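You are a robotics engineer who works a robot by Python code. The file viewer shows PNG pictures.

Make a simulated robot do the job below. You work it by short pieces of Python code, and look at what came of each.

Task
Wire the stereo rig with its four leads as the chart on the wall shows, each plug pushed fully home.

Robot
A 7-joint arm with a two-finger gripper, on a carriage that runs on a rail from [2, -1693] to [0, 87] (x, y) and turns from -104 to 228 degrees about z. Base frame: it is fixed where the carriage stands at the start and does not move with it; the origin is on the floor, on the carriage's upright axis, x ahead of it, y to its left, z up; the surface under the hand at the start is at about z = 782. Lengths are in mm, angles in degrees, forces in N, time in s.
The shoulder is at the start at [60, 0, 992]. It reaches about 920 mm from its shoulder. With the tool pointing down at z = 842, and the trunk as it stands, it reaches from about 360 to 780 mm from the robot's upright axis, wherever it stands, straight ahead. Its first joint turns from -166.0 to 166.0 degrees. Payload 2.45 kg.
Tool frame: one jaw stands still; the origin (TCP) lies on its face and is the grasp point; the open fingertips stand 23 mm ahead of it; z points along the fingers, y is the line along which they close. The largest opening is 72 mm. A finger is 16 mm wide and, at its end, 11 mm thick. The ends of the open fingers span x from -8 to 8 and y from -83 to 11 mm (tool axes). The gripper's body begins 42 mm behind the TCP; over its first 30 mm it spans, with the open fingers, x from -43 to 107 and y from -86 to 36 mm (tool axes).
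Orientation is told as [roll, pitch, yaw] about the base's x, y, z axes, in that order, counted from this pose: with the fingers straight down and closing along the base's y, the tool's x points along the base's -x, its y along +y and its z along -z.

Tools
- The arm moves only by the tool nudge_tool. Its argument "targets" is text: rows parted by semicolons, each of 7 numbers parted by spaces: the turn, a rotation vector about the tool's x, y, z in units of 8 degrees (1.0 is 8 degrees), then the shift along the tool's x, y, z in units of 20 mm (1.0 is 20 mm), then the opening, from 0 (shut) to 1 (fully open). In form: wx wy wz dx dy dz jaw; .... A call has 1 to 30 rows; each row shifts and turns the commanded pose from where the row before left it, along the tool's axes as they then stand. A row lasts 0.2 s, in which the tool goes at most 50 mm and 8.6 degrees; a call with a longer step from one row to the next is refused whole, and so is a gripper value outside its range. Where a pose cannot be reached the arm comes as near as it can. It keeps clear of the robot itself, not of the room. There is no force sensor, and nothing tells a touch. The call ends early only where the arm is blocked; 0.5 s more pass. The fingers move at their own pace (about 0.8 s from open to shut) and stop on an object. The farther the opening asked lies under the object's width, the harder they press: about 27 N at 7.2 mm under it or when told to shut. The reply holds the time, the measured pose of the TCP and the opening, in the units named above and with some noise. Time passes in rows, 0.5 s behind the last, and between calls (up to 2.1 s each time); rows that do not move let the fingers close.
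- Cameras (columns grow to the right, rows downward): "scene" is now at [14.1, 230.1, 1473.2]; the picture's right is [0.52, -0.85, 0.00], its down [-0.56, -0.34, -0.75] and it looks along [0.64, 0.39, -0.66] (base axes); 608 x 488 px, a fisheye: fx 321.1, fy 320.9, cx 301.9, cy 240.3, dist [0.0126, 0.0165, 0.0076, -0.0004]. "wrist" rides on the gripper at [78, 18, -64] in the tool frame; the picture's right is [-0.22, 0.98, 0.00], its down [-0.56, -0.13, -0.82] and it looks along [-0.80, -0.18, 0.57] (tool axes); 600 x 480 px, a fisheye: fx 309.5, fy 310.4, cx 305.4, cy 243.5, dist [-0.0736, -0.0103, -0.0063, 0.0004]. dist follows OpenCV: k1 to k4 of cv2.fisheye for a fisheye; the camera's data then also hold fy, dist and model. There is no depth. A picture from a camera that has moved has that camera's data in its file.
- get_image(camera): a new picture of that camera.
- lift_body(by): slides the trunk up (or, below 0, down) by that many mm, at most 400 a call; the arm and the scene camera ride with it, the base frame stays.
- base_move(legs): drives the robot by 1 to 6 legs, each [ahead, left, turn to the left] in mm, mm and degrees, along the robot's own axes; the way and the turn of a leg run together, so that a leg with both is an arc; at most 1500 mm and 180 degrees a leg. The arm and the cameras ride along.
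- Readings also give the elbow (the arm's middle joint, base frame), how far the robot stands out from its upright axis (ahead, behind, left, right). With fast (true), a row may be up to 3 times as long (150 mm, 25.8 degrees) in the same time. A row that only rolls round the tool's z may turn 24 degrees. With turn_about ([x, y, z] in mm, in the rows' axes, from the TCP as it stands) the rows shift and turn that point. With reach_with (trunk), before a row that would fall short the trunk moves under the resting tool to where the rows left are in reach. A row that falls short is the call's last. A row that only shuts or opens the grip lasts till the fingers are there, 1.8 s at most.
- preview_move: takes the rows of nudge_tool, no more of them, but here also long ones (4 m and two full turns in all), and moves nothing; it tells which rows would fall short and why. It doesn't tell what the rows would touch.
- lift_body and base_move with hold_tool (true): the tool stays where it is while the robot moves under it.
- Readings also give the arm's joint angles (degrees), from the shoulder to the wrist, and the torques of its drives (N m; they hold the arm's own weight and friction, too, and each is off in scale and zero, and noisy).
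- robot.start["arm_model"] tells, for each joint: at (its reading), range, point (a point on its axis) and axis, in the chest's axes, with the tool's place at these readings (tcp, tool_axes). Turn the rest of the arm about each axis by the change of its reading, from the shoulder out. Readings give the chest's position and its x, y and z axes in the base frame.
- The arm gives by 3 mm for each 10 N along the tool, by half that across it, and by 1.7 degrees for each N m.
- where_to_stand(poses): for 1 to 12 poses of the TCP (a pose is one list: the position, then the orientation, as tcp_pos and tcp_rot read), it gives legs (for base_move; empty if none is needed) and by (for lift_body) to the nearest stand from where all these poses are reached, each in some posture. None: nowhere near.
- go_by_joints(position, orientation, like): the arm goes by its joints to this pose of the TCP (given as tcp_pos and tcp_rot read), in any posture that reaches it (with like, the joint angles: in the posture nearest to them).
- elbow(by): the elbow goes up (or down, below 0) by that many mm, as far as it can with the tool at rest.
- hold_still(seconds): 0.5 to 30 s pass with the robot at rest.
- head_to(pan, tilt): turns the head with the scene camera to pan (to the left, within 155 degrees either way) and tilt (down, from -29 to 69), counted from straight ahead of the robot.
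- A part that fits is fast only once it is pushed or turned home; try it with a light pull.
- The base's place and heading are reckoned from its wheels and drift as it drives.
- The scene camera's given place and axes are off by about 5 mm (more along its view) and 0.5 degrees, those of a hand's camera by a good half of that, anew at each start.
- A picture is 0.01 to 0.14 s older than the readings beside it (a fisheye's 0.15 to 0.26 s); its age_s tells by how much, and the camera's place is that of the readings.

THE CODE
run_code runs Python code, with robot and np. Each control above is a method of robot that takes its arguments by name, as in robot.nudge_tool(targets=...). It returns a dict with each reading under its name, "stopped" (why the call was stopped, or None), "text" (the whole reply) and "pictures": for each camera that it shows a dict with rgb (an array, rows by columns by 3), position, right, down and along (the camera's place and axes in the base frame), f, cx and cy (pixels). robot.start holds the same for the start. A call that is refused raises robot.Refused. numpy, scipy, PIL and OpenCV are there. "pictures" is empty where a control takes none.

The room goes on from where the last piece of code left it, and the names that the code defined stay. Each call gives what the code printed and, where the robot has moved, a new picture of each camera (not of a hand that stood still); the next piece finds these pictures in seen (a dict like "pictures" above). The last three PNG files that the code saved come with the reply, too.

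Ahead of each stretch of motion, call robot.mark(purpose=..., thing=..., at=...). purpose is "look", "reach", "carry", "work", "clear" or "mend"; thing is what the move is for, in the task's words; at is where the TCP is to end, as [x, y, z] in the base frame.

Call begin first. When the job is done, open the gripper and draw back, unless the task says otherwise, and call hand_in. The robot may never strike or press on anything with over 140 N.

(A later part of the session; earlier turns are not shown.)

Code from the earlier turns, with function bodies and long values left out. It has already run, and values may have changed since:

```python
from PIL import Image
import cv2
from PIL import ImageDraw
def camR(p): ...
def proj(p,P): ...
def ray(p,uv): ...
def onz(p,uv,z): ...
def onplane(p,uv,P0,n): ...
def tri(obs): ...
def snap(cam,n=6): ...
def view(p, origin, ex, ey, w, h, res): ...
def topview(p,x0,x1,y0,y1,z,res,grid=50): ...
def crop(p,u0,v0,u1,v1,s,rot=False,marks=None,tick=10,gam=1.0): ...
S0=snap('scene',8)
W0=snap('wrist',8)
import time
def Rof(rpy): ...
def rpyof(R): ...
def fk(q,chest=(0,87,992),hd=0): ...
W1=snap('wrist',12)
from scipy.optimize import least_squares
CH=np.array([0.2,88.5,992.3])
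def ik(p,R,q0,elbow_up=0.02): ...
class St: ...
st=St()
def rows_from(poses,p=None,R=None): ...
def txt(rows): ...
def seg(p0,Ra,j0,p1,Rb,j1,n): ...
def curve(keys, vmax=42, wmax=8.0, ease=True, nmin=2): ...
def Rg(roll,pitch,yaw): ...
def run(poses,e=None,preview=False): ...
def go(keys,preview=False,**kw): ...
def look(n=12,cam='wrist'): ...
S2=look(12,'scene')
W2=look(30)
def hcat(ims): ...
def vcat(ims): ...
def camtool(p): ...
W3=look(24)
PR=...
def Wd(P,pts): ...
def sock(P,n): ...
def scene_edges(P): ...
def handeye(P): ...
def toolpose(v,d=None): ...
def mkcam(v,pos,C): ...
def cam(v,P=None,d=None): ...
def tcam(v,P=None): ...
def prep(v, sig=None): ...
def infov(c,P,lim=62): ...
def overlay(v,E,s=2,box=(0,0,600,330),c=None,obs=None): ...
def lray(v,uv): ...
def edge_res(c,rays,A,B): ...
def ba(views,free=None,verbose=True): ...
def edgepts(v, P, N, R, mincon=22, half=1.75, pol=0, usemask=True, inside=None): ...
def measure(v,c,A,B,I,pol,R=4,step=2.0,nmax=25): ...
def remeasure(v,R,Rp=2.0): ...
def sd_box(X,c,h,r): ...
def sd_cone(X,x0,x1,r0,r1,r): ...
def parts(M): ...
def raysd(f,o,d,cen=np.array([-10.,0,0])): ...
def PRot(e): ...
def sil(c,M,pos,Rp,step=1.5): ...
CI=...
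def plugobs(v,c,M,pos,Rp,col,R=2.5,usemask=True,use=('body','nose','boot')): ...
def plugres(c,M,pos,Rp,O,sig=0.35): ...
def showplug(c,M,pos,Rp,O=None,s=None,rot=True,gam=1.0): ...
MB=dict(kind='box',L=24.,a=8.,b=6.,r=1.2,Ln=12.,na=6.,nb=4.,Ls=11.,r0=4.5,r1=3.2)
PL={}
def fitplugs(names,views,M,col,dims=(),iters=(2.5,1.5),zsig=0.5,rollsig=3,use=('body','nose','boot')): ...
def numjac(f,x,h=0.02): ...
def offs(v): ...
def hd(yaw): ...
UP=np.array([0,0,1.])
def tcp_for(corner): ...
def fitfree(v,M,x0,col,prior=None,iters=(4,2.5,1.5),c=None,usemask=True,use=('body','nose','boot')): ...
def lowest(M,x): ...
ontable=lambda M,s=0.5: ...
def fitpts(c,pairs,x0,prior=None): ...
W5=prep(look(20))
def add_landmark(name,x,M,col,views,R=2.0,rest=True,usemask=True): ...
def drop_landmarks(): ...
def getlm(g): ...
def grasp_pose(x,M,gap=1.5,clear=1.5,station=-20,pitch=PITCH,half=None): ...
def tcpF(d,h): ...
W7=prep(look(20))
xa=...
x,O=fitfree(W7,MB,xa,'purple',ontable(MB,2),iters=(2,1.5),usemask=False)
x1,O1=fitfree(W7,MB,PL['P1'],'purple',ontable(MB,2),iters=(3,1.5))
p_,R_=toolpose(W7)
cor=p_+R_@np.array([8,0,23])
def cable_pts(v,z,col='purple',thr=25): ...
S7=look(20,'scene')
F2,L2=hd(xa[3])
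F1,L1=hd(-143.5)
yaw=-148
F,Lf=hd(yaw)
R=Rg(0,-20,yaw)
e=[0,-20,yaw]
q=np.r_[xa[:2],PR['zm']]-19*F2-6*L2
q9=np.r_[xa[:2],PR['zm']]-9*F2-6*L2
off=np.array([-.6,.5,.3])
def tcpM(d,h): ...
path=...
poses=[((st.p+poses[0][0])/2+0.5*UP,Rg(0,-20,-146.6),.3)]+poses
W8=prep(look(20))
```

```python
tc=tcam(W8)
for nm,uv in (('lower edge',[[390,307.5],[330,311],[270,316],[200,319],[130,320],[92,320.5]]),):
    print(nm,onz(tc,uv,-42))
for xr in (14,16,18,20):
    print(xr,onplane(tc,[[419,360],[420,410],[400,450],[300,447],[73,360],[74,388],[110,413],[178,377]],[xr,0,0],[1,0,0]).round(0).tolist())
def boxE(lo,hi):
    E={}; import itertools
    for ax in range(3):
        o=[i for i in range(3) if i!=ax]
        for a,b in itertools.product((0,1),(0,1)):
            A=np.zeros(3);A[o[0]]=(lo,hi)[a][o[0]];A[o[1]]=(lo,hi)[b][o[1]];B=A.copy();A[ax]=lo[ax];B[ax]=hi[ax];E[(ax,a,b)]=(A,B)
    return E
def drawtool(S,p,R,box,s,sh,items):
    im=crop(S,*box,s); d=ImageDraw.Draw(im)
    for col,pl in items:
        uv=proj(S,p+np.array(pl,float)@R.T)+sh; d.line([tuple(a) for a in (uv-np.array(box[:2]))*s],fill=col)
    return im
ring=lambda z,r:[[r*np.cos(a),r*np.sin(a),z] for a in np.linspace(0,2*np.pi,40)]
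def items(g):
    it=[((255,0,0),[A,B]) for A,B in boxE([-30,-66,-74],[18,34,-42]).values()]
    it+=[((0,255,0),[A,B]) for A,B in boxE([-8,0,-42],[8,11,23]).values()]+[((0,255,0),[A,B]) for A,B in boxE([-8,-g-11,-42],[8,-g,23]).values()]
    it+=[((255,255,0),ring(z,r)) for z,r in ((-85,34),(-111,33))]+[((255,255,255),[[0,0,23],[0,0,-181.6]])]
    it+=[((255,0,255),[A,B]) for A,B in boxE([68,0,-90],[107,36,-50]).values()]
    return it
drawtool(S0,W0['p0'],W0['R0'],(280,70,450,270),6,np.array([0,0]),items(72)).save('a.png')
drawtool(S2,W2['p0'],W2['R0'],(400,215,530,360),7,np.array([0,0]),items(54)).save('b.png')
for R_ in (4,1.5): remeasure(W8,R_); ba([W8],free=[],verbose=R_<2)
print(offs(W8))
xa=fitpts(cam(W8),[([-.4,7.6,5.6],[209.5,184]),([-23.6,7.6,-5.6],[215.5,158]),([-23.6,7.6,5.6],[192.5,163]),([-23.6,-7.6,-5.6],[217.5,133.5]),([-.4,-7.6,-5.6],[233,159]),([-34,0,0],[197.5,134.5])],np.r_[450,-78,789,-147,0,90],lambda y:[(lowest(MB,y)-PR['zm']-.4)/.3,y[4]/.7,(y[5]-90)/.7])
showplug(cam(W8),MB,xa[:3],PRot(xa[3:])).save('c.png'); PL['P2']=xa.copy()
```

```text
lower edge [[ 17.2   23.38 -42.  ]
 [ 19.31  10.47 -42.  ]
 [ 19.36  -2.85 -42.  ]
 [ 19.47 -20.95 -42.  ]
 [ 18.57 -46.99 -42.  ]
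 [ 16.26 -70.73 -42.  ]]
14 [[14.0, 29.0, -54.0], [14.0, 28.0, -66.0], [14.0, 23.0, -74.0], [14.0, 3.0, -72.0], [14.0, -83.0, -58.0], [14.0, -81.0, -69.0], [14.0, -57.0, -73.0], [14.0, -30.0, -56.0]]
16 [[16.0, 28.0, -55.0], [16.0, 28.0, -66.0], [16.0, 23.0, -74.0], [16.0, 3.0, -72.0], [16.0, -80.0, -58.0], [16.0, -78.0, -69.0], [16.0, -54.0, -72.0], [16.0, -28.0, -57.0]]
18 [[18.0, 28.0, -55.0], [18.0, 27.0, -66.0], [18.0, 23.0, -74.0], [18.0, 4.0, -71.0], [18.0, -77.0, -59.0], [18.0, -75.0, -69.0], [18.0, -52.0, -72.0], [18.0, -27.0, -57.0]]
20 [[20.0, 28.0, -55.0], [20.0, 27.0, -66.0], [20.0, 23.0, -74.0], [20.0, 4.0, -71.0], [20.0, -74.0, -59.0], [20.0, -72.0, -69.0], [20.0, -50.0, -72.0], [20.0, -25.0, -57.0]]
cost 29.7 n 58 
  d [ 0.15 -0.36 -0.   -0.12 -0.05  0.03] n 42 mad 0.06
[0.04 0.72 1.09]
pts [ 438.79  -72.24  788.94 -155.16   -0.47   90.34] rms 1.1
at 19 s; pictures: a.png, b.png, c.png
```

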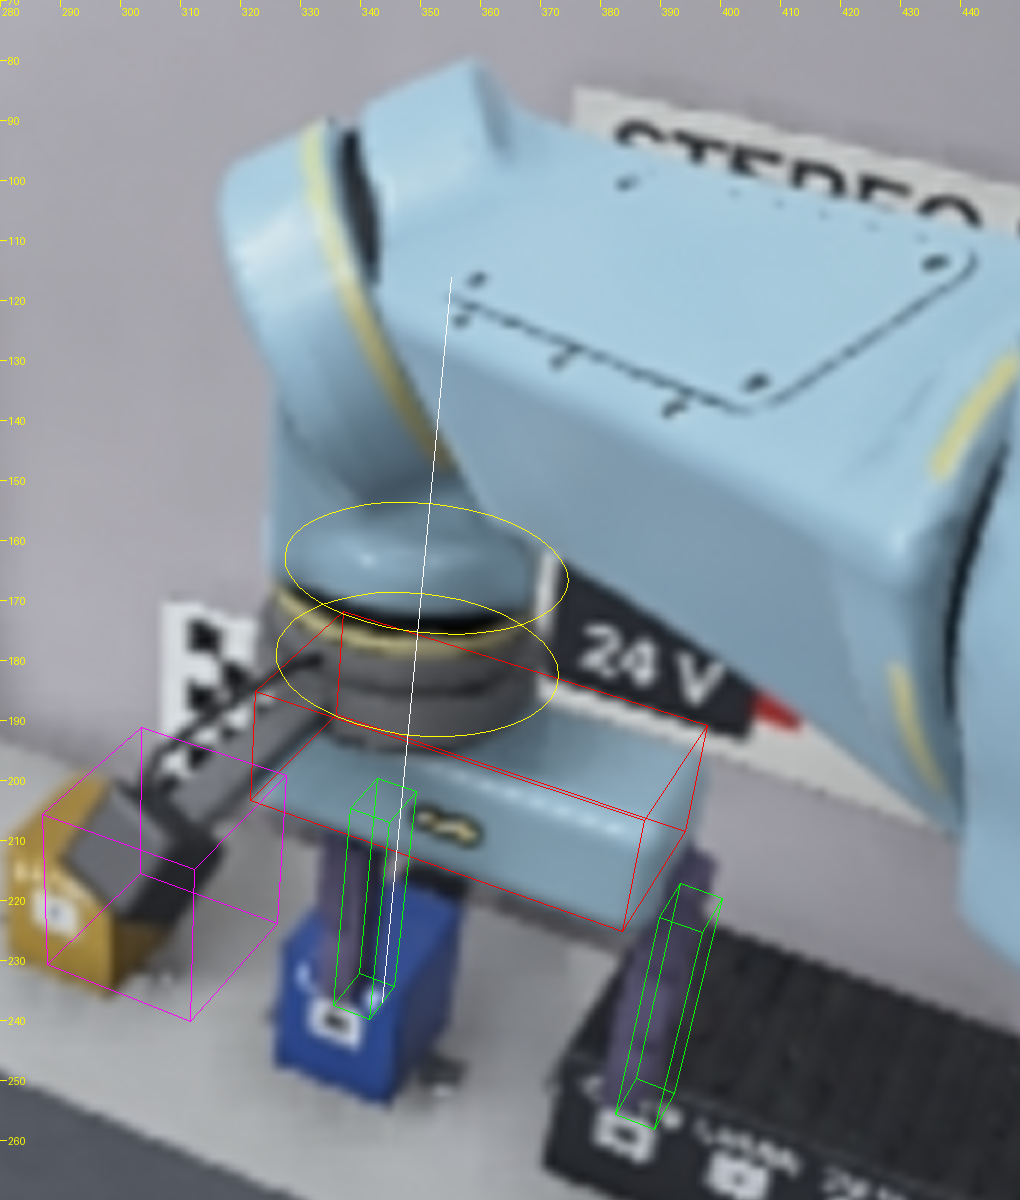

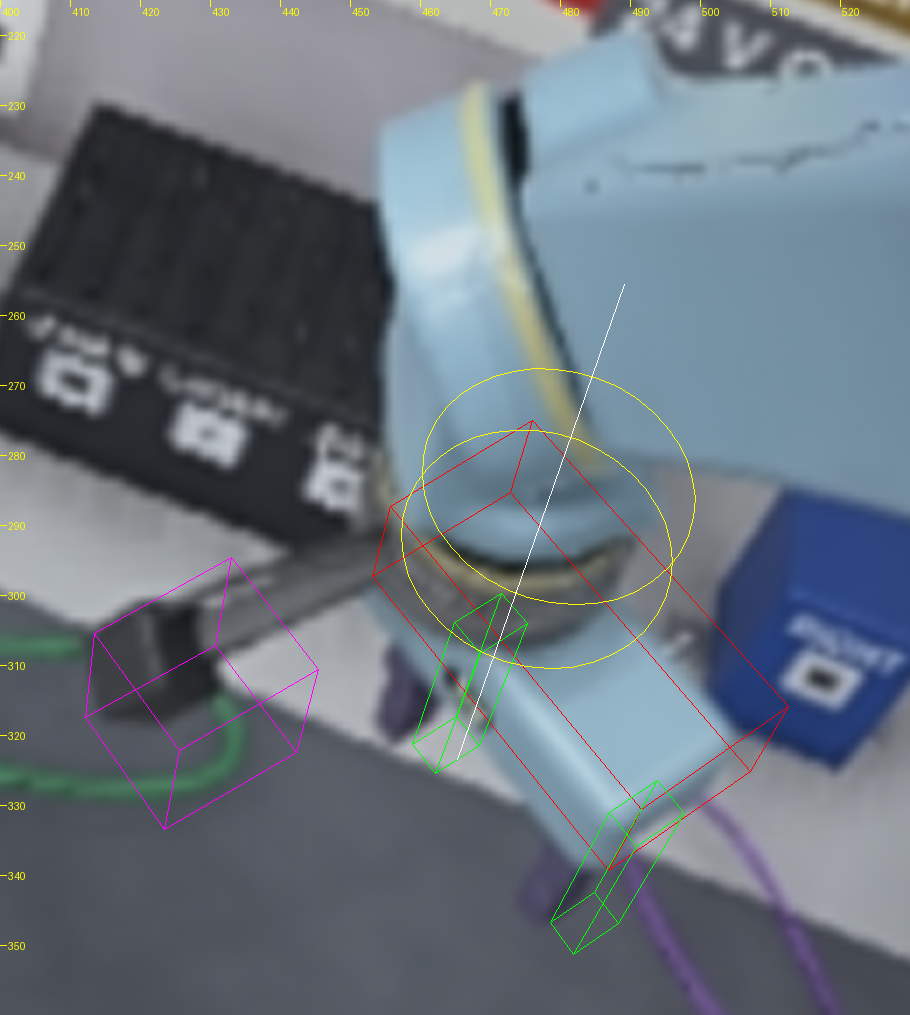

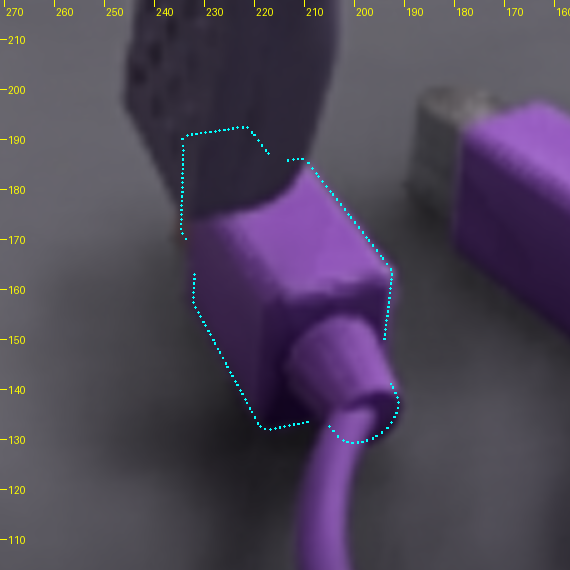

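```python
def pinch_pose(x,al=17,pitch=-28,h=8.0,gap=0.8,station=-19):
    F,Lf=hd(x[3]); a=np.radians(al); yt=np.cos(a)*Lf+np.sin(a)*UP; zt=np.sin(a)*Lf-np.cos(a)*UP
    cen=np.array(x[:3])+station*F
    Y=(6*Lf+8*UP)@yt-0.27+gap; Z=(-6*Lf+(8-h)*UP)@zt
    corner=cen+Y*yt+Z*zt; R=Rg(al,pitch,x[3])
    return corner-R@np.array([8,0,23.]),[al,pitch,float(x[3])]
g,e=pinch_pose(PL['P2']); print(g,e)
# plug pose in the tool, and the pose at CAM A
Rt=Rg(*e); Rin=Rg(-73,-28,0); pin_t=Rt.T@(PL['P2'][:3]-g); sA=Wd(PR,sock(PR,'A'))[0]; gin=sA-Rin@pin_t; print(pin_t,sA,gin)
q=np.array(st.last['joint angles'])
poses,Q=curve([(g,e,0),(g+[5,5,35],e,0),([560,110,885],[-25,-28,-70],0),(gin+[-45,0,12],[-73,-28,0],0),(gin,[-73,-28,0],0)])
for (p,R,j) in poses[::3]+poses[-1:]:
    q,er=ik(p,R,q); print(p,q.round(0),round(er,2),fk(q,CH)[2][3].round(0))
print(len(poses),run([(g,Rt,0)]+poses[:29],preview=True))
robot.mark(purpose="reach",thing="first plug of the purple lead",at=[float(a) for a in g])
off=np.array([-.3,.6,.7])
ps,Q=curve([(st.p,st.e,st.jaw),(g-off+17*UP,e,0.245)],vmax=12,wmax=6)
r=run(ps+[ps[-1]],e=e)
W9=prep(look(20))
for R_ in (4,1.5): remeasure(W9,R_); ba([W9],free=[],verbose=R_<2)
print(offs(W9))
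showplug(cam(W9),MB,PL['P2'][:3],PRot(PL['P2'][3:]),s=7).save('a.png')
```

```text
[459.7  -63.31 816.15] [17, -28, -155.16388488594993]
[-7.95 -8.61 33.47] [695.8  173.93 825.82] [673.07 201.14 825.13]
[462.27 -60.9  838.75] [-28.  55. -52. 114.   5.  47. 119.] 0.0 [ 380.  222. 1205.]
[497.08  -6.35 873.56] [-32.  49. -49. 110.  -4.  53. 108.] 0.0 [ 350.  230. 1241.]
[518.31  34.43 880.45] [-31.  46. -42. 107. -10.  57.  93.] 0.0 [ 340.  227. 1253.]
[537.44  71.17 883.74] [-32.  46. -36. 102. -18.  62.  77.] 0.0 [ 340.  232. 1250.]
[556.87 105.18 884.98] [-34.  48. -32.  96. -28.  68.  62.] 0.0 [ 342.  249. 1237.]
[572.34 134.64 882.31] [-38.  52. -31.  92. -38.  72.  48.] 0.0 [ 342.  277. 1217.]
[581.54 160.44 874.64] [-44.  56. -32.  93. -49.  70.  41.] 0.0 [ 330.  315. 1194.]
[593.33 184.54 861.8 ] [-51.  61. -36.  95. -60.  64.  40.] 0.0 [ 311.  358. 1162.]
[654.9  201.14 829.64] [-51.  71. -39.  86. -69.  59.  40.] 0.0 [ 327.  376. 1094.]
[673.07 201.14 825.13] [-49.  73. -39.  82. -68.  60.  37.] 0.0 [ 339.  369. 1083.]
26 every row is in reach
t 21.0 stopped None tcp [459.1, -63.2, 834.1] [19.4, -26.5, -164.0] grip 17.5
  cmd [460.   -63.91 832.45] err [-0.9   0.71  1.65] rot err [-0.21 -0.24  0.13]
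  q [-27.7, 55.2, -51.5, 115.2, 4.7, 45.2, 120.2] tau [-1.24, -16.11, -4.12, -1.85, -0.28, -0.14, -0.21] elbow [379.4, 217.0, 1202.9] chest [0.8, 84.1, 992.5]
cost 32.0 n 61 
  d [ 0.22 -0.21 -0.33 -0.22 -0.03  0.01] n 45 mad 0.09
[-0.33  0.48  0.46]
at 21 s; pictures: scene, wrist, a.png
```

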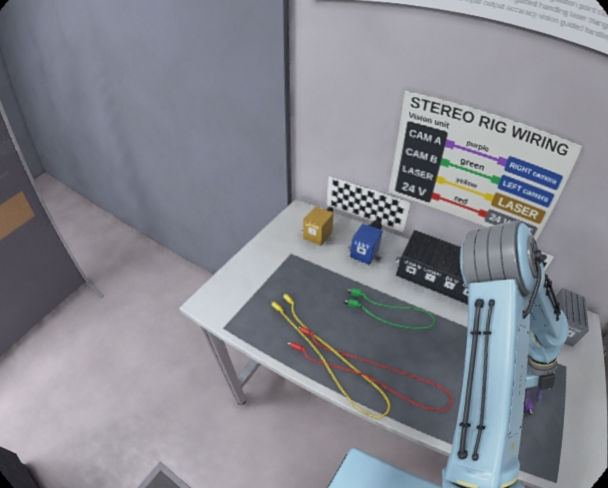

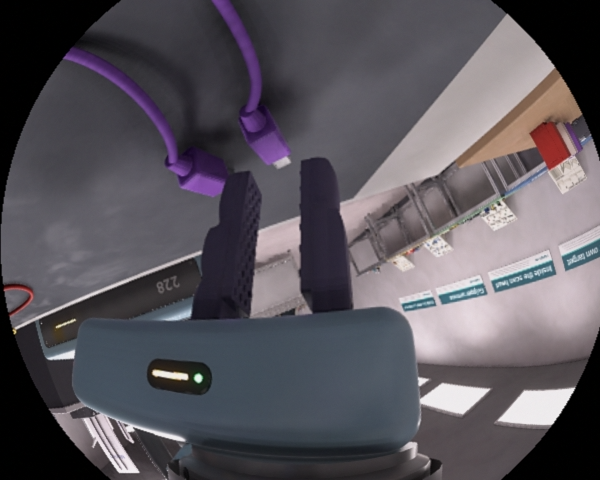

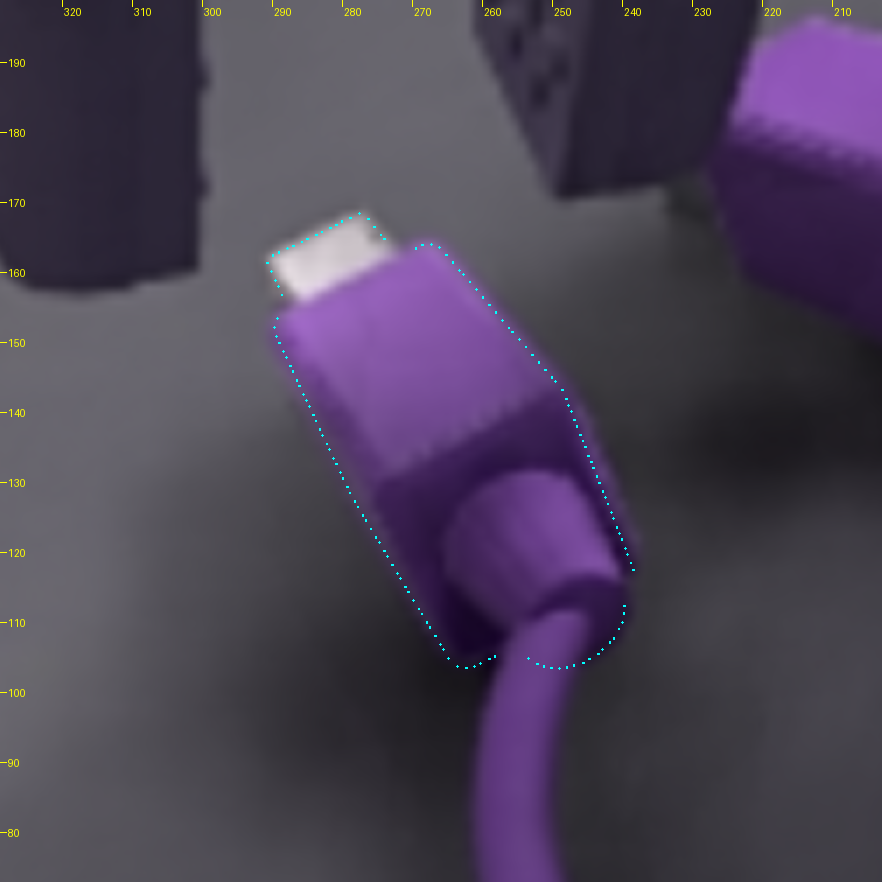

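```python
x,O=fitfree(W9,MB,PL['P2'],'purple',lambda y:[(lowest(MB,y)-PR['zm']-.4)/.3,y[4]/.7,(y[5]-90)/1.],iters=(2.5,1.5))
xfree,_=fitfree(W9,MB,x,'purple',None,iters=(1.5,))
PL['P2']=x.copy(); g,e=pinch_pose(x); off=offs(W9); print(g,e)
R=Rg(*e); yt=R[:,1]
poses=[(g-off+11*UP,R,.245),(g-off+4.5*UP,R,.245),(g-off,R,.245),(g-off,R,.245),(g-off-0.3*yt,R,.2),(g-off-0.5*yt,R,.1),(g-off-0.5*yt,R,0),(g-off-0.5*yt,R,0)]
r=run(poses,e=e)
W10=prep(look(24))
crop(W10,220,100,340,220,8,rot=True,gam=.75).save('a.png')
```

```text
fit [ 439.5   -72.14  789.42 -154.     -0.43   91.4 ] sd [0.36 0.16 0.22 0.29 0.31 0.45] cost 27.9 125
fit [ 441.03  -71.54  790.29 -154.52    0.31   91.29] sd [1.02 0.41 0.56 0.37 0.61 0.63] cost 23.4 121
[460.23 -62.79 816.63] [17, -28, -154.00324665913988]
t 23.0 stopped None tcp [459.8, -61.6, 817.6] [19.4, -26.5, -163.0] grip 13.0
  cmd [460.35 -62.84 816.02] err [-0.55  1.24  1.58] rot err [-0.21 -0.25 -0.03]
  q [-27.2, 56.7, -50.1, 115.4, 6.5, 42.7, 120.4] tau [-0.79, -16.7, -4.21, -1.77, -0.27, -0.09, -0.19] elbow [386.5, 220.5, 1194.5] chest [0.7, 84.1, 992.5]
at 23 s; pictures: scene, wrist, a.png
```

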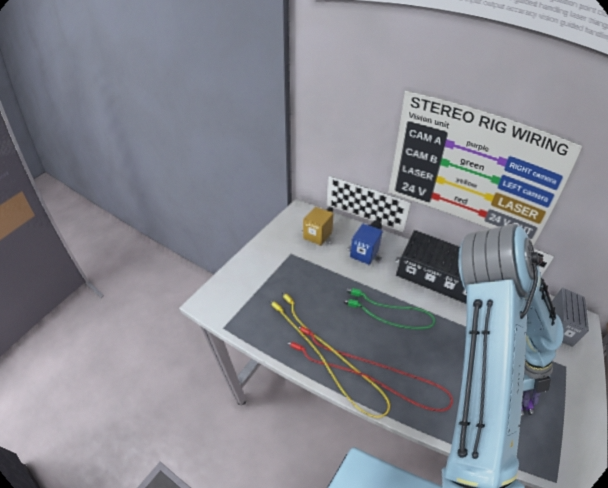

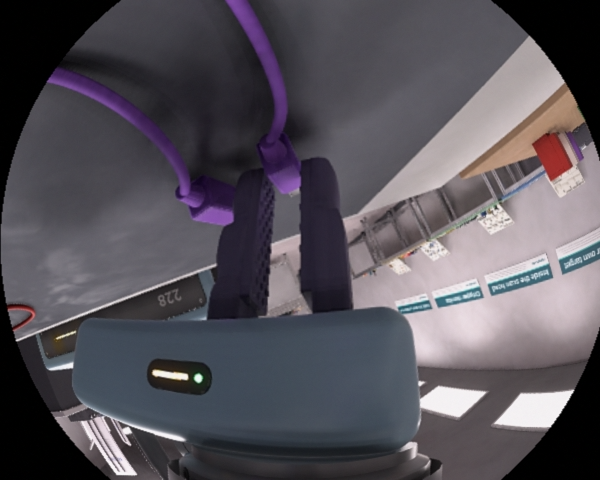

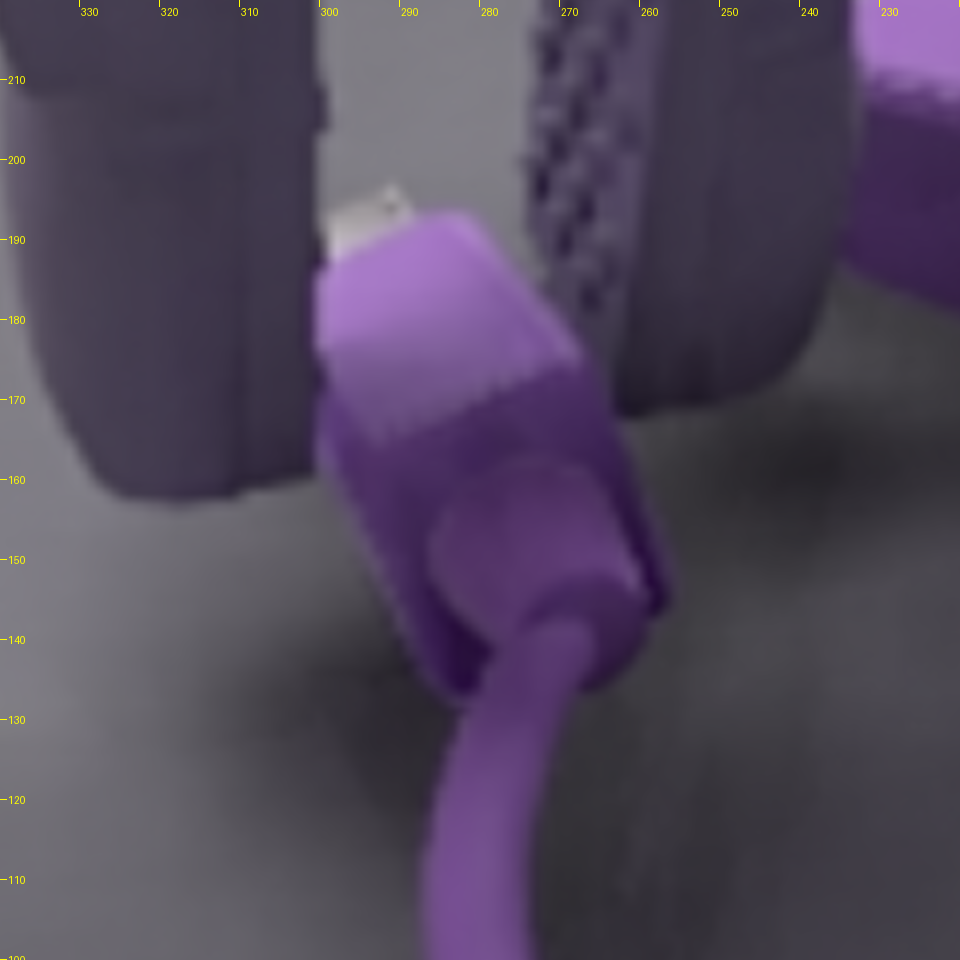

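```python
for R_ in (4,1.5): remeasure(W10,R_); ba([W10],free=[],verbose=False)
p_,R_=toolpose(W10); pin_t=R_.T@(PL['P2'][:3]-p_); gin=sA-Rin@pin_t; print(pin_t,gin)
robot.mark(purpose="carry",thing="purple lead's plug to CAM A",at=[float(a) for a in gin])
e=st.e.copy()
keys=[(st.p+[4,4,35],e+[-3,0,3],0),([545,85,895],[-22,-28,-75],0),(gin+[-75,0,28],[-64,-28,-10],0),(gin+[-42,0,8],[-73,-28,0],0)]
ps,Q=curve([(st.p,st.e,0)]+keys); print(len(ps),run(ps,preview=True))
r=run(ps+[ps[-1]],e=Q[-1,3:6])
W11=prep(look(24))
crop(W11,150,60,450,320,4,rot=True,gam=.75).save('a.png')
```

```text
[-7.81 -7.88 34.08] [672.9  201.51 826.  ]
24 every row is in reach
t 28.2 stopped None tcp [630.8, 203.1, 833.6] [-75.1, -7.7, 27.2] grip 12.3
  cmd [630.9  201.51 834.  ] err [-0.1   1.59 -0.4 ] rot err [-0.27  0.08  0.22]
  q [-52.5, 68.6, -36.9, 91.7, -72.7, 60.2, 43.9] tau [-1.71, -21.47, -4.48, -2.1, -0.75, 0.45, -0.12] elbow [314.0, 376.8, 1113.1] chest [0.7, 84.1, 992.6]
at 28 s; pictures: scene, wrist, a.png
```

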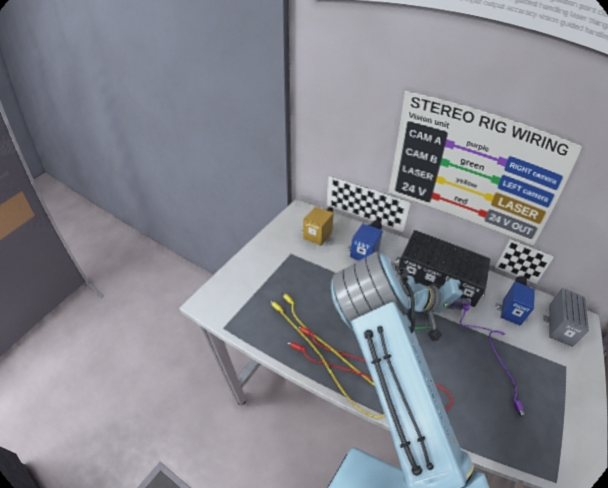

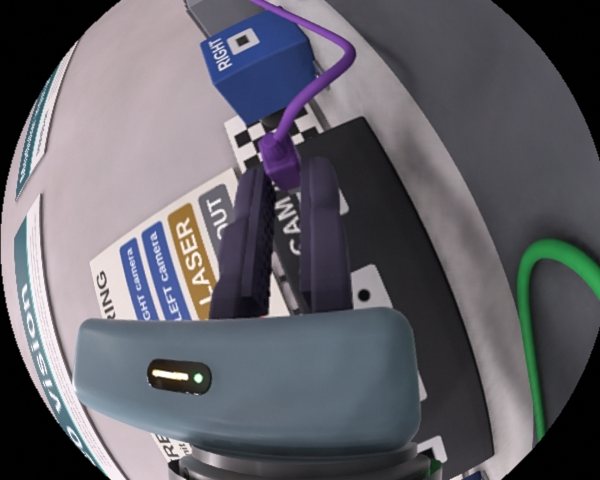

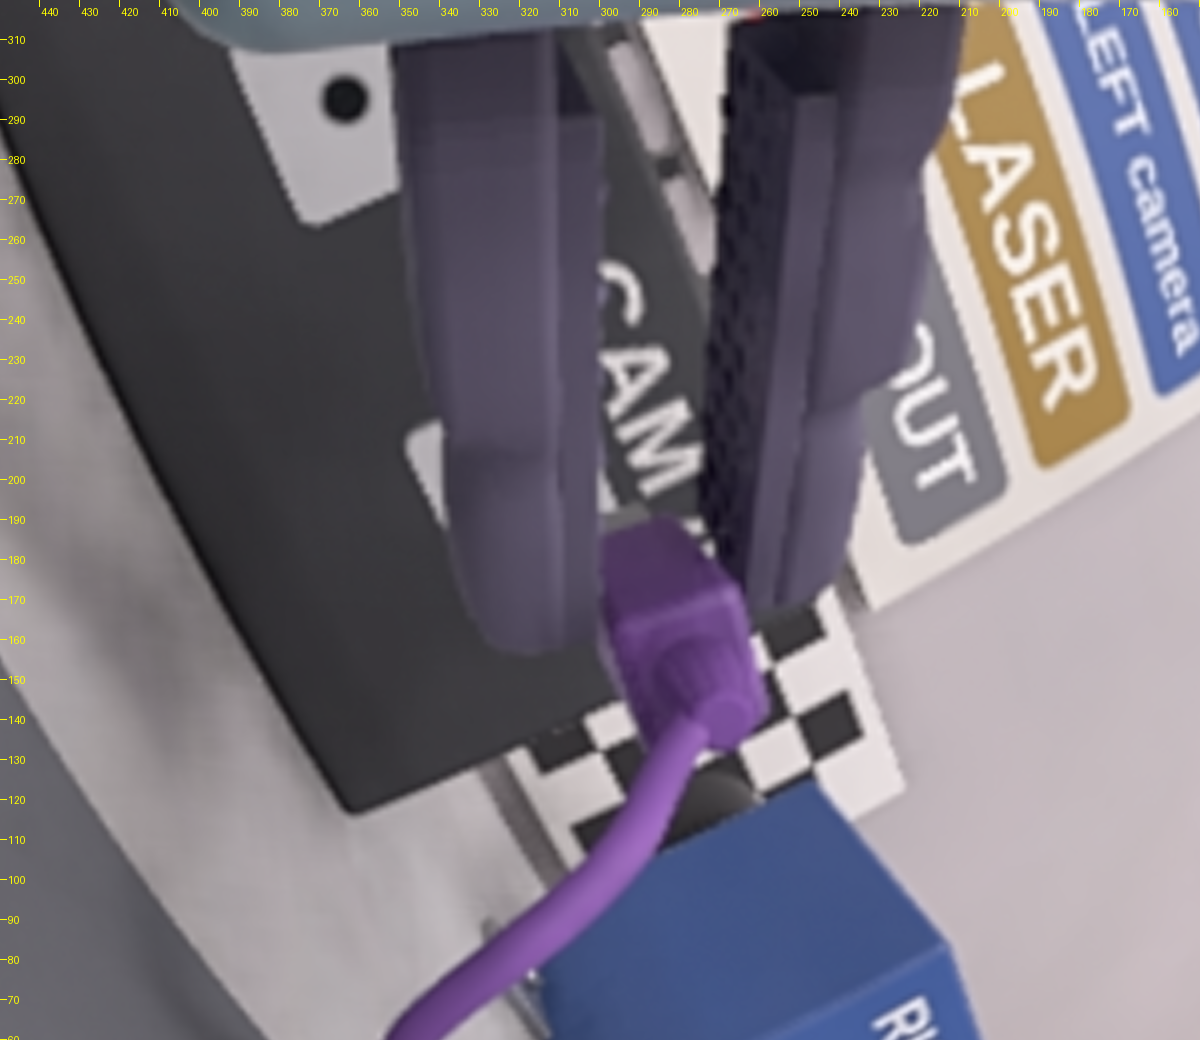

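```python
W11['rgb']=snap('wrist',40)['rgb']
W11['skip']=('pLAS','pLEFT','pB','fLAS','fLEFT','pOUT','fOUT')
for R_ in (5,3,1.5): remeasure(W11,R_,Rp=4); ba([W11],free=[],verbose=R_<2)
print(offs(W11),{k:len(v) for k,v in W11['obs'].items()})
overlay(W11,scene_edges(PR),box=(150,0,600,480),s=2.4,obs=W11['obs']).save('a.png')
hcat([crop(W10,250,120,310,205,10,rot=True,gam=.7,tick=5),crop(W11,250,120,310,205,10,rot=True,gam=.7,tick=5)]).save('b.png')
S11=look(20,'scene'); crop(S11,390,260,550,430,6).save('c.png')
```

```text
cost 311.3 n 72 
  d [ 0.17  3.1  -1.23  0.42 -0.87  0.48] n 56 mad 0.48
[-0.03  4.28 -1.52] {'m_far': 19, 'p24_b': 7, 'pRIGHT_t': 3, 'pRIGHT_b': 3, 'pRIGHT_r': 10, 'fRIGHT_b': 4, 'fC_b': 9}
at 28 s; pictures: a.png, b.png, c.png
```

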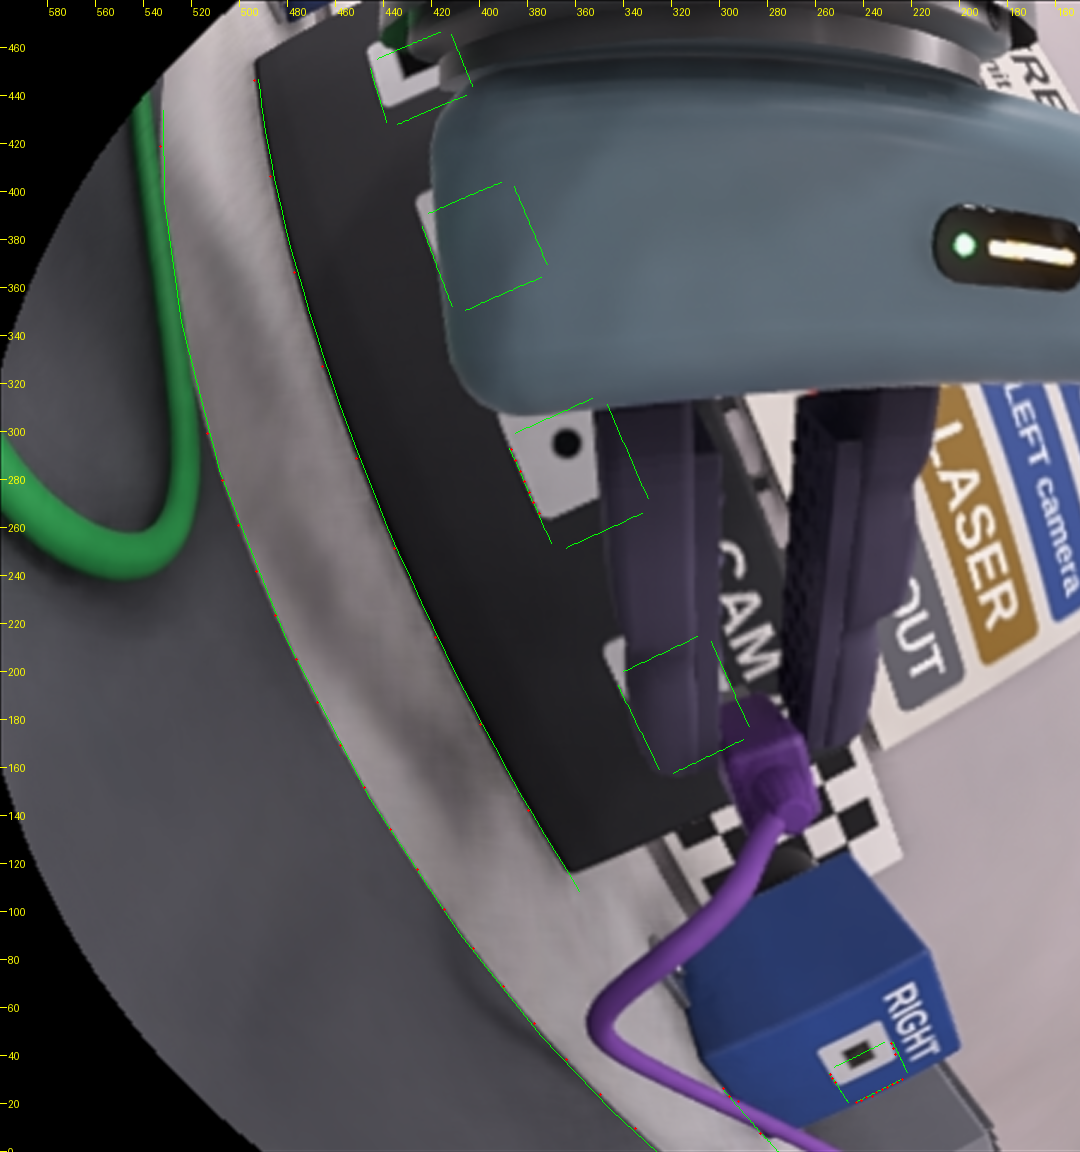

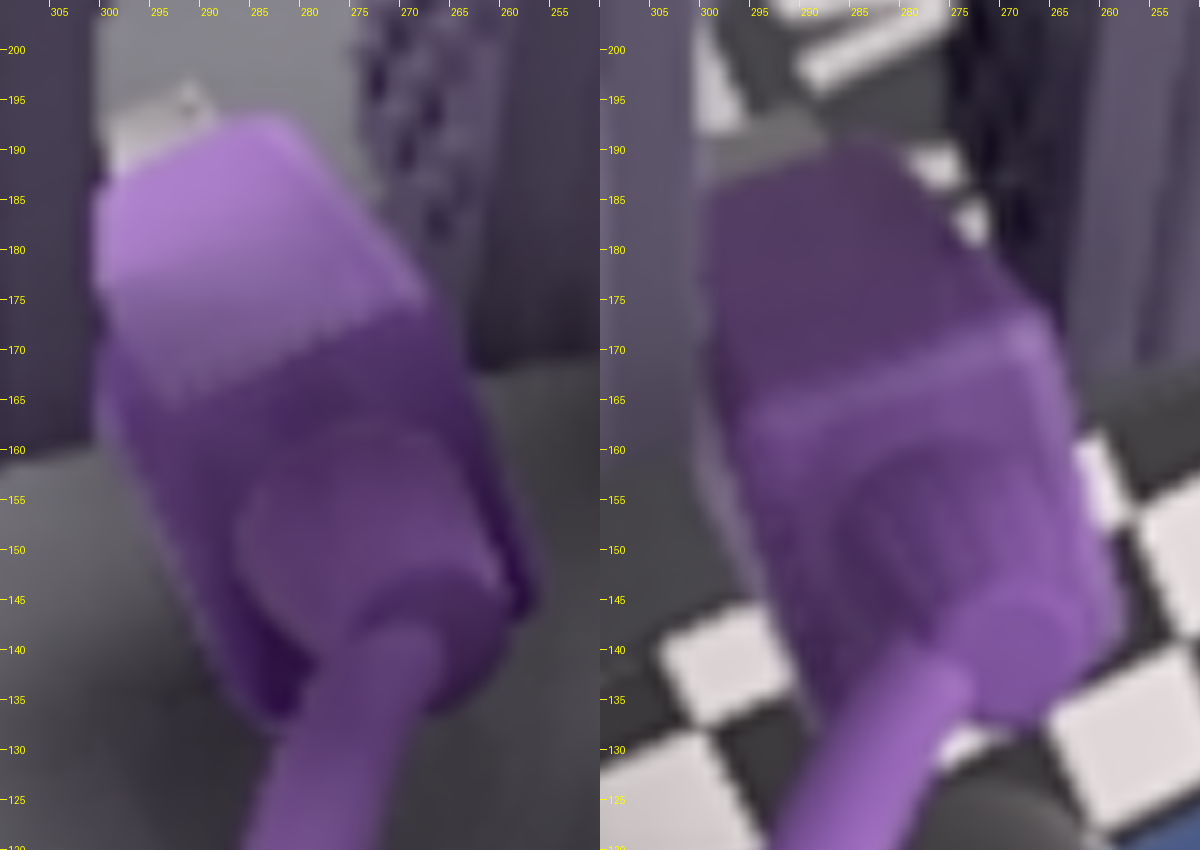

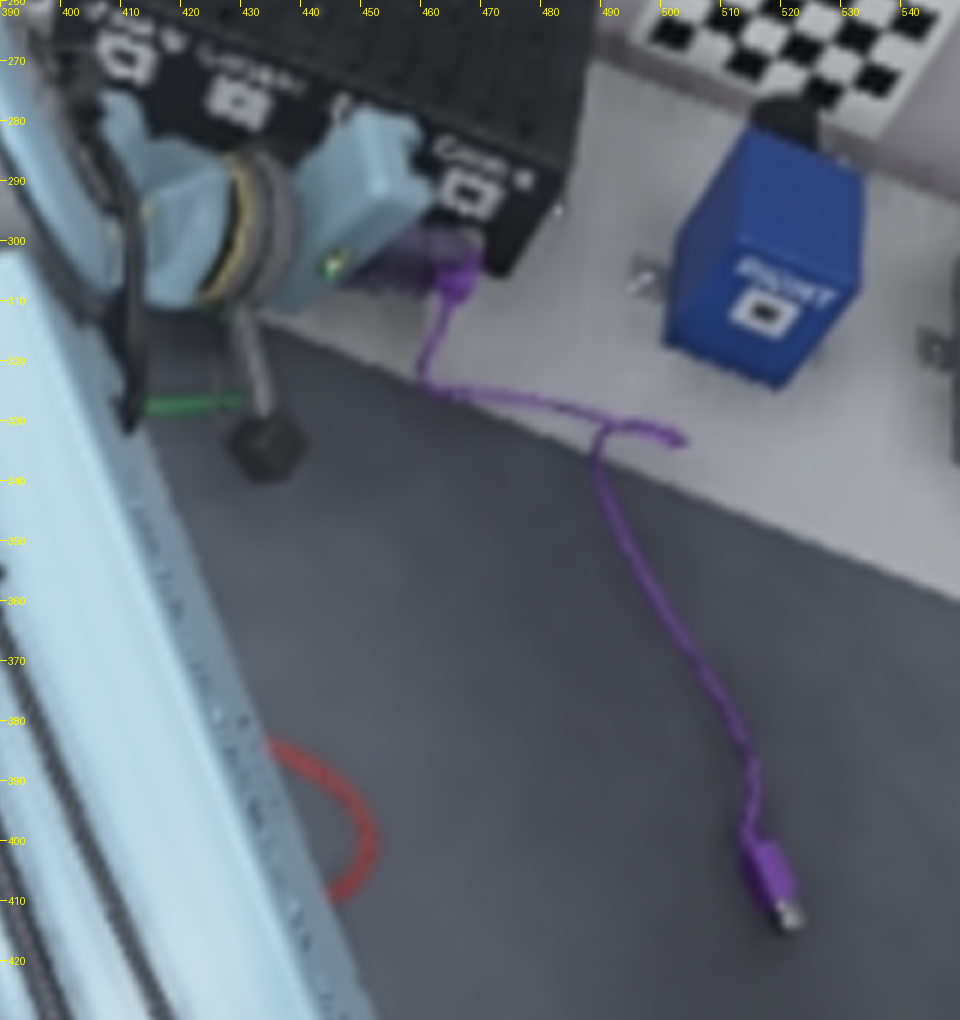

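```python
def pnp(v,pairs,sig=(4,4,4,.5,.5,.5)):
    X=np.array([a for a,b in pairs],float); U=np.array([b for a,b in pairs],float)
    s=least_squares(lambda d: np.r_[(proj(cam(v,None,d),X)-U).ravel(),d/np.array(sig)],np.zeros(6)); v['d']=s.x; print('pnp d',s.x,'res',s.fun[:-6])
def sp_(n,dy=0,dz=0): return Wd(PR,sock(PR,n)+[0,dy,dz])[0]
pw,ph=PR['pw']-.4,PR['ph']-.4
pnp(W11,[(sp_('24'),[363.5,295.2]),(sp_('24',-pw,-ph),[372,263.5]),(sp_('A',pw,-ph),[348.5,211]),(sp_('RIGHT'),[241.7,40.5]),(sp_('B',-pw,-ph),[438.5,435.5])])
W11['skip']=('pLAS','pLEFT','fLAS','fLEFT','pOUT','fOUT')
def tightmask(v):
    m=np.zeros(v['rgb'].shape[:2],np.uint8); tc=tcam(v); g=v['grip']
    cv2.fillPoly(m,[np.array([[299,159],[318,156],[329,158],[336,171],[340.5,195],[341,212],[349,250],[354,312],[299,320]],np.int32)],1)
    box=np.array([[x,y,z] for x in (-8.6,8.6) for y,zs in ((-g+.8,(-45,23.5)),(-g-10,(-45,23.5)),(-g-14,(-45,10)),(-g-17,(-45,-10))) for z in np.linspace(*zs,8)])
    cv2.fillConvexPoly(m,cv2.convexHull(proj(tc,box).astype(np.int32)),1)
    cv2.fillPoly(m,[np.array([[68,350],[75,320],[90,317],[200,317],[300,311],[388,305],[405,311],[415,330],[423,400],[421,435],[415,450],[446,455],[446,480],[160,480],[160,450],[70,400]],np.int32)],1)
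    uu,vv=np.meshgrid(np.arange(600),np.arange(480)); m[np.hypot(uu-v['cx'],vv-v['cy'])>292]=1; m[:3]=1
    v['mask']=m
tightmask(W11)
d0=W11['d'].copy(); remeasure(W11,2.5,Rp=2.5)
W11['sig']=np.array([.8,.8,.8,.15,.15,.15])
VS=[W0,W1,W2,W3,W7,W8,W9,W11]
t=time.time(); ba(VS,verbose=False); remeasure(W11,1.5,Rp=1.5); ba(VS); print(time.time()-t)
print({k:len(v) for k,v in W11['obs'].items()})
overlay(W11,scene_edges(PR),box=(150,0,600,480),s=2.4,obs=W11['obs']).save('a.png')
```

```text
pnp d [-2.06 -3.36 -0.64  0.24  0.   -0.52] res [-0.41  0.31  0.45  0.07 -0.08 -0.06  0.01 -0.52 -0.14 -0.4 ]
cost 307.6 n 1031 psi=0.26(0.12) zt=779.57(0.53) zm=781.32(0.46) mx0=287.97(0.84) mx1=614.66(0.66) my0=-180.32(1.06) my1=714.18(1.25) xf=695.80(0.69) zs=825.91(0.47) pw=14.20(0.05) ph=11.98(0.05) hx=1.93(0.47) hy=-0.43(0.38) hz=-3.45(0.52) ha=-0.56(0.07) hb=0.06(0.06) hc=-0.50(0.12) yLAS=684.97(1.24) yLEFT=515.23(0.97) yB=355.40(0.77) yL=295.87(0.71) y24=235.71(0.68) yA=175.88(0.67) yRIGHT=17.74(0.78) yOUT=-164.43(1.07) dLAS=-0.02(0.22) zLAS=-0.38(0.21) dLEFT=0.26(0.19) zLEFT=-0.41(0.21) dRIGHT=-0.07(0.21) zRIGHT=-0.01(0.13) dOUT=0.11(0.23) zOUT=-0.11(0.21)
  d [ 2.09 -3.4   0.21 -0.1   0.08 -0.09] n 208 mad 0.12
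  d [  1.43 -14.83  -0.33  -0.18   0.07  -0.1 ] n 232 mad 0.1
  d [ 0.07  0.82 -0.36  0.    0.19  0.27] n 231 mad 0.12
  d [-0.07  0.09  0.05 -0.05  0.1   0.02] n 43 mad 0.07
  d [ 0.06 -0.26  0.34 -0.06  0.05  0.05] n 43 mad 0.05
  d [-0.    0.04 -0.04 -0.06  0.06  0.02] n 42 mad 0.08
  d [ 0.11 -0.1  -0.18 -0.17 -0.01 -0.01] n 45 mad 0.05
  d [-1.26 -1.47  0.08  0.3  -0.2  -0.31] n 103 mad 0.11
19.392338752746582
{'m_far': 19, 'pB_b': 7, 'pB_r': 5, 'p24_b': 9, 'p24_r': 5, 'pA_b': 3, 'pRIGHT_t': 8, 'pRIGHT_b': 8, 'pRIGHT_l': 10, 'pRIGHT_r': 10, 'fRIGHT_b': 8, 'fC_b': 10}
at 28 s; pictures: a.png
```

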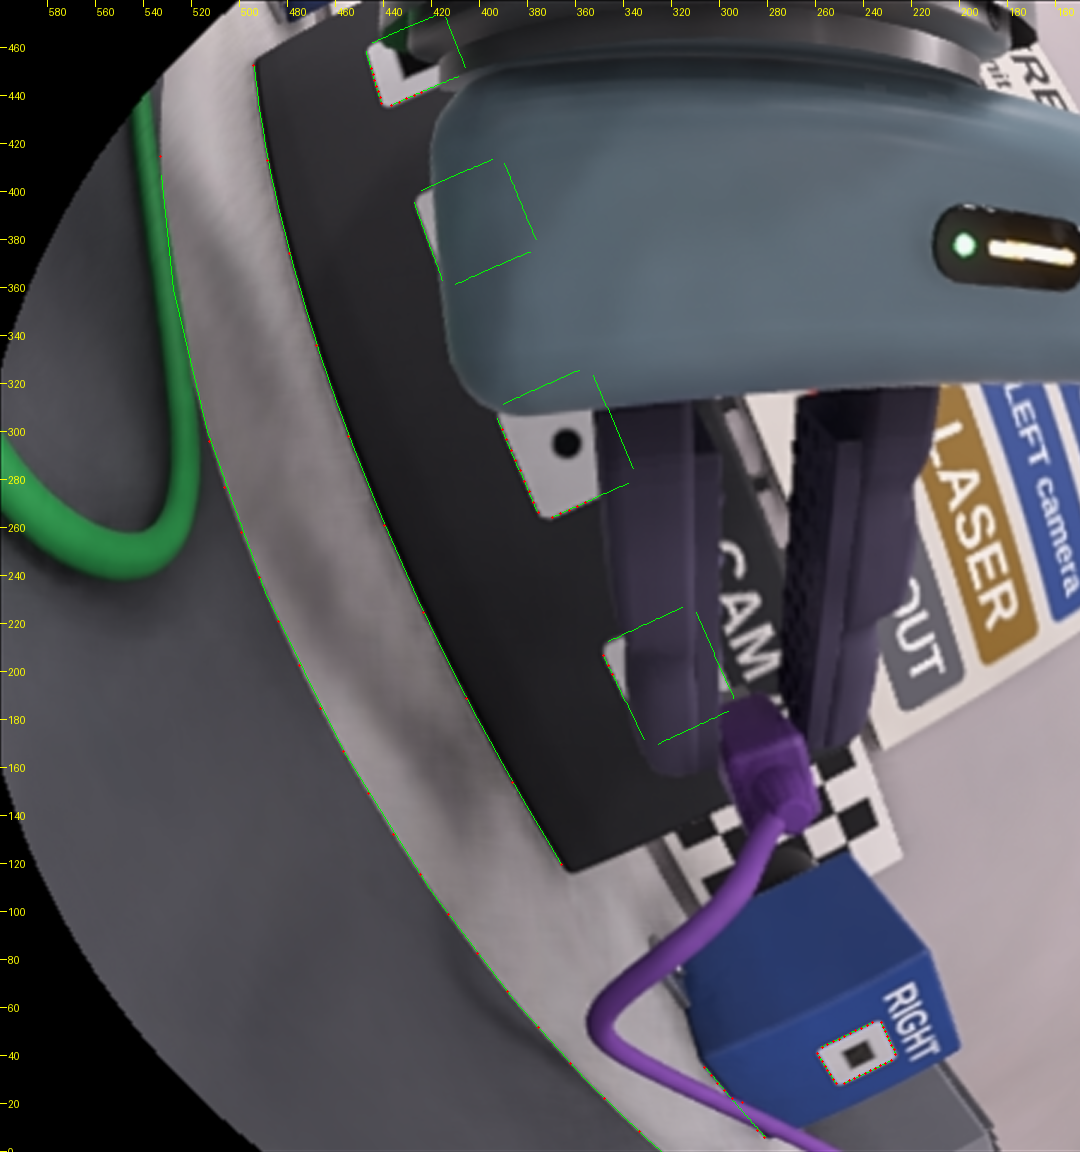

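```python
def faceview(v,n,w=40,h=32,res=14):
    c=cam(v); o=sp_(n,w/2,h/2); ex=(sp_(n,-1)-sp_(n)); im=Image.fromarray(view(c,o,ex,[0,0,-1],w,h,res)); d=ImageDraw.Draw(im)
    for k in range(-14,15,2):
        d.line([(w/2+k)*res,0,(w/2+k)*res,8 if k else 16],fill=(255,255,0)); d.line([0,(h/2+k)*res,8 if k else 16,(h/2+k)*res],fill=(255,255,0))
    return im
hcat([faceview(W11,'RIGHT'),faceview(W11,'24')]).save('a.png')
for n in ('RIGHT','24'):
    a=np.asarray(faceview(W11,n,res=20)).astype(float).mean(2); H,W=a.shape
    for nm,pr in (('y',a[H//2-10:H//2+10].mean(0)),('z',a[:,W//2-10:W//2+10].mean(1))):
        c0=len(pr)//2; th=(pr[c0]+np.percentile(pr[c0-190:c0+190],85))/2; i=c0;j=c0
        while pr[i]<th:i-=1
        while pr[j]<th:j+=1
        print(n,nm,'hole',(j-i-1)/20,'centre',((i+j)/2-c0)/20)
c11=cam(W11); p_,R_=toolpose(W11)
x0=np.r_[p_+R_@pin_t,0,0,8]
pairs=[([11.8,5.8,3.6],[290.7,194.2]),([-.6,7.6,5.6],[282,191]),([-23.6,7.6,5.6],[266,173]),([-23.6,7.6,-5.6],[295,164]),([-23.6,-7.6,5.6],[258,142.7]),([-34,0,0],[268,138.8])]
xa=fitpts(c11,pairs,x0,lambda y:[(y[0]-x0[0])/0.7])
print('nominal',x0)
showplug(c11,MB,xa[:3],PRot(xa[3:]),s=7,gam=.7).save('b.png')
x0=np.r_[PL['P2']]
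xb=fitpts(cam(W10),[([11.8,5.8,3.6],[290.5,196.5]),([-.6,7.6,5.6],[282,193.3]),([-23.6,7.6,5.6],[267,175.3]),([-23.6,7.6,-5.6],[293,164]),([-23.6,-7.6,5.6],[256.5,145]),([-23.6,-7.6,-5.6],[283,132.5]),([-34,0,0],[267,140.3])],x0,lambda y:[(y[2]-x0[2])/0.5]); print(x0)
```

```text
RIGHT y hole 12.95 centre 0.15
RIGHT z hole 9.4 centre -0.125
24 y hole 6.7 centre 0.025
24 z hole 6.6 centre -0.275
pts [652.68 172.79 832.95   0.23  -0.96   6.44] rms 0.88
nominal [652.26 173.57 833.61   0.     0.     8.  ]
pts [ 437.33  -72.95  788.85 -155.08   -2.05   94.18] rms 0.77
[ 439.5   -72.14  789.42 -154.     -0.43   91.4 ]
at 28 s; pictures: a.png, b.png
```

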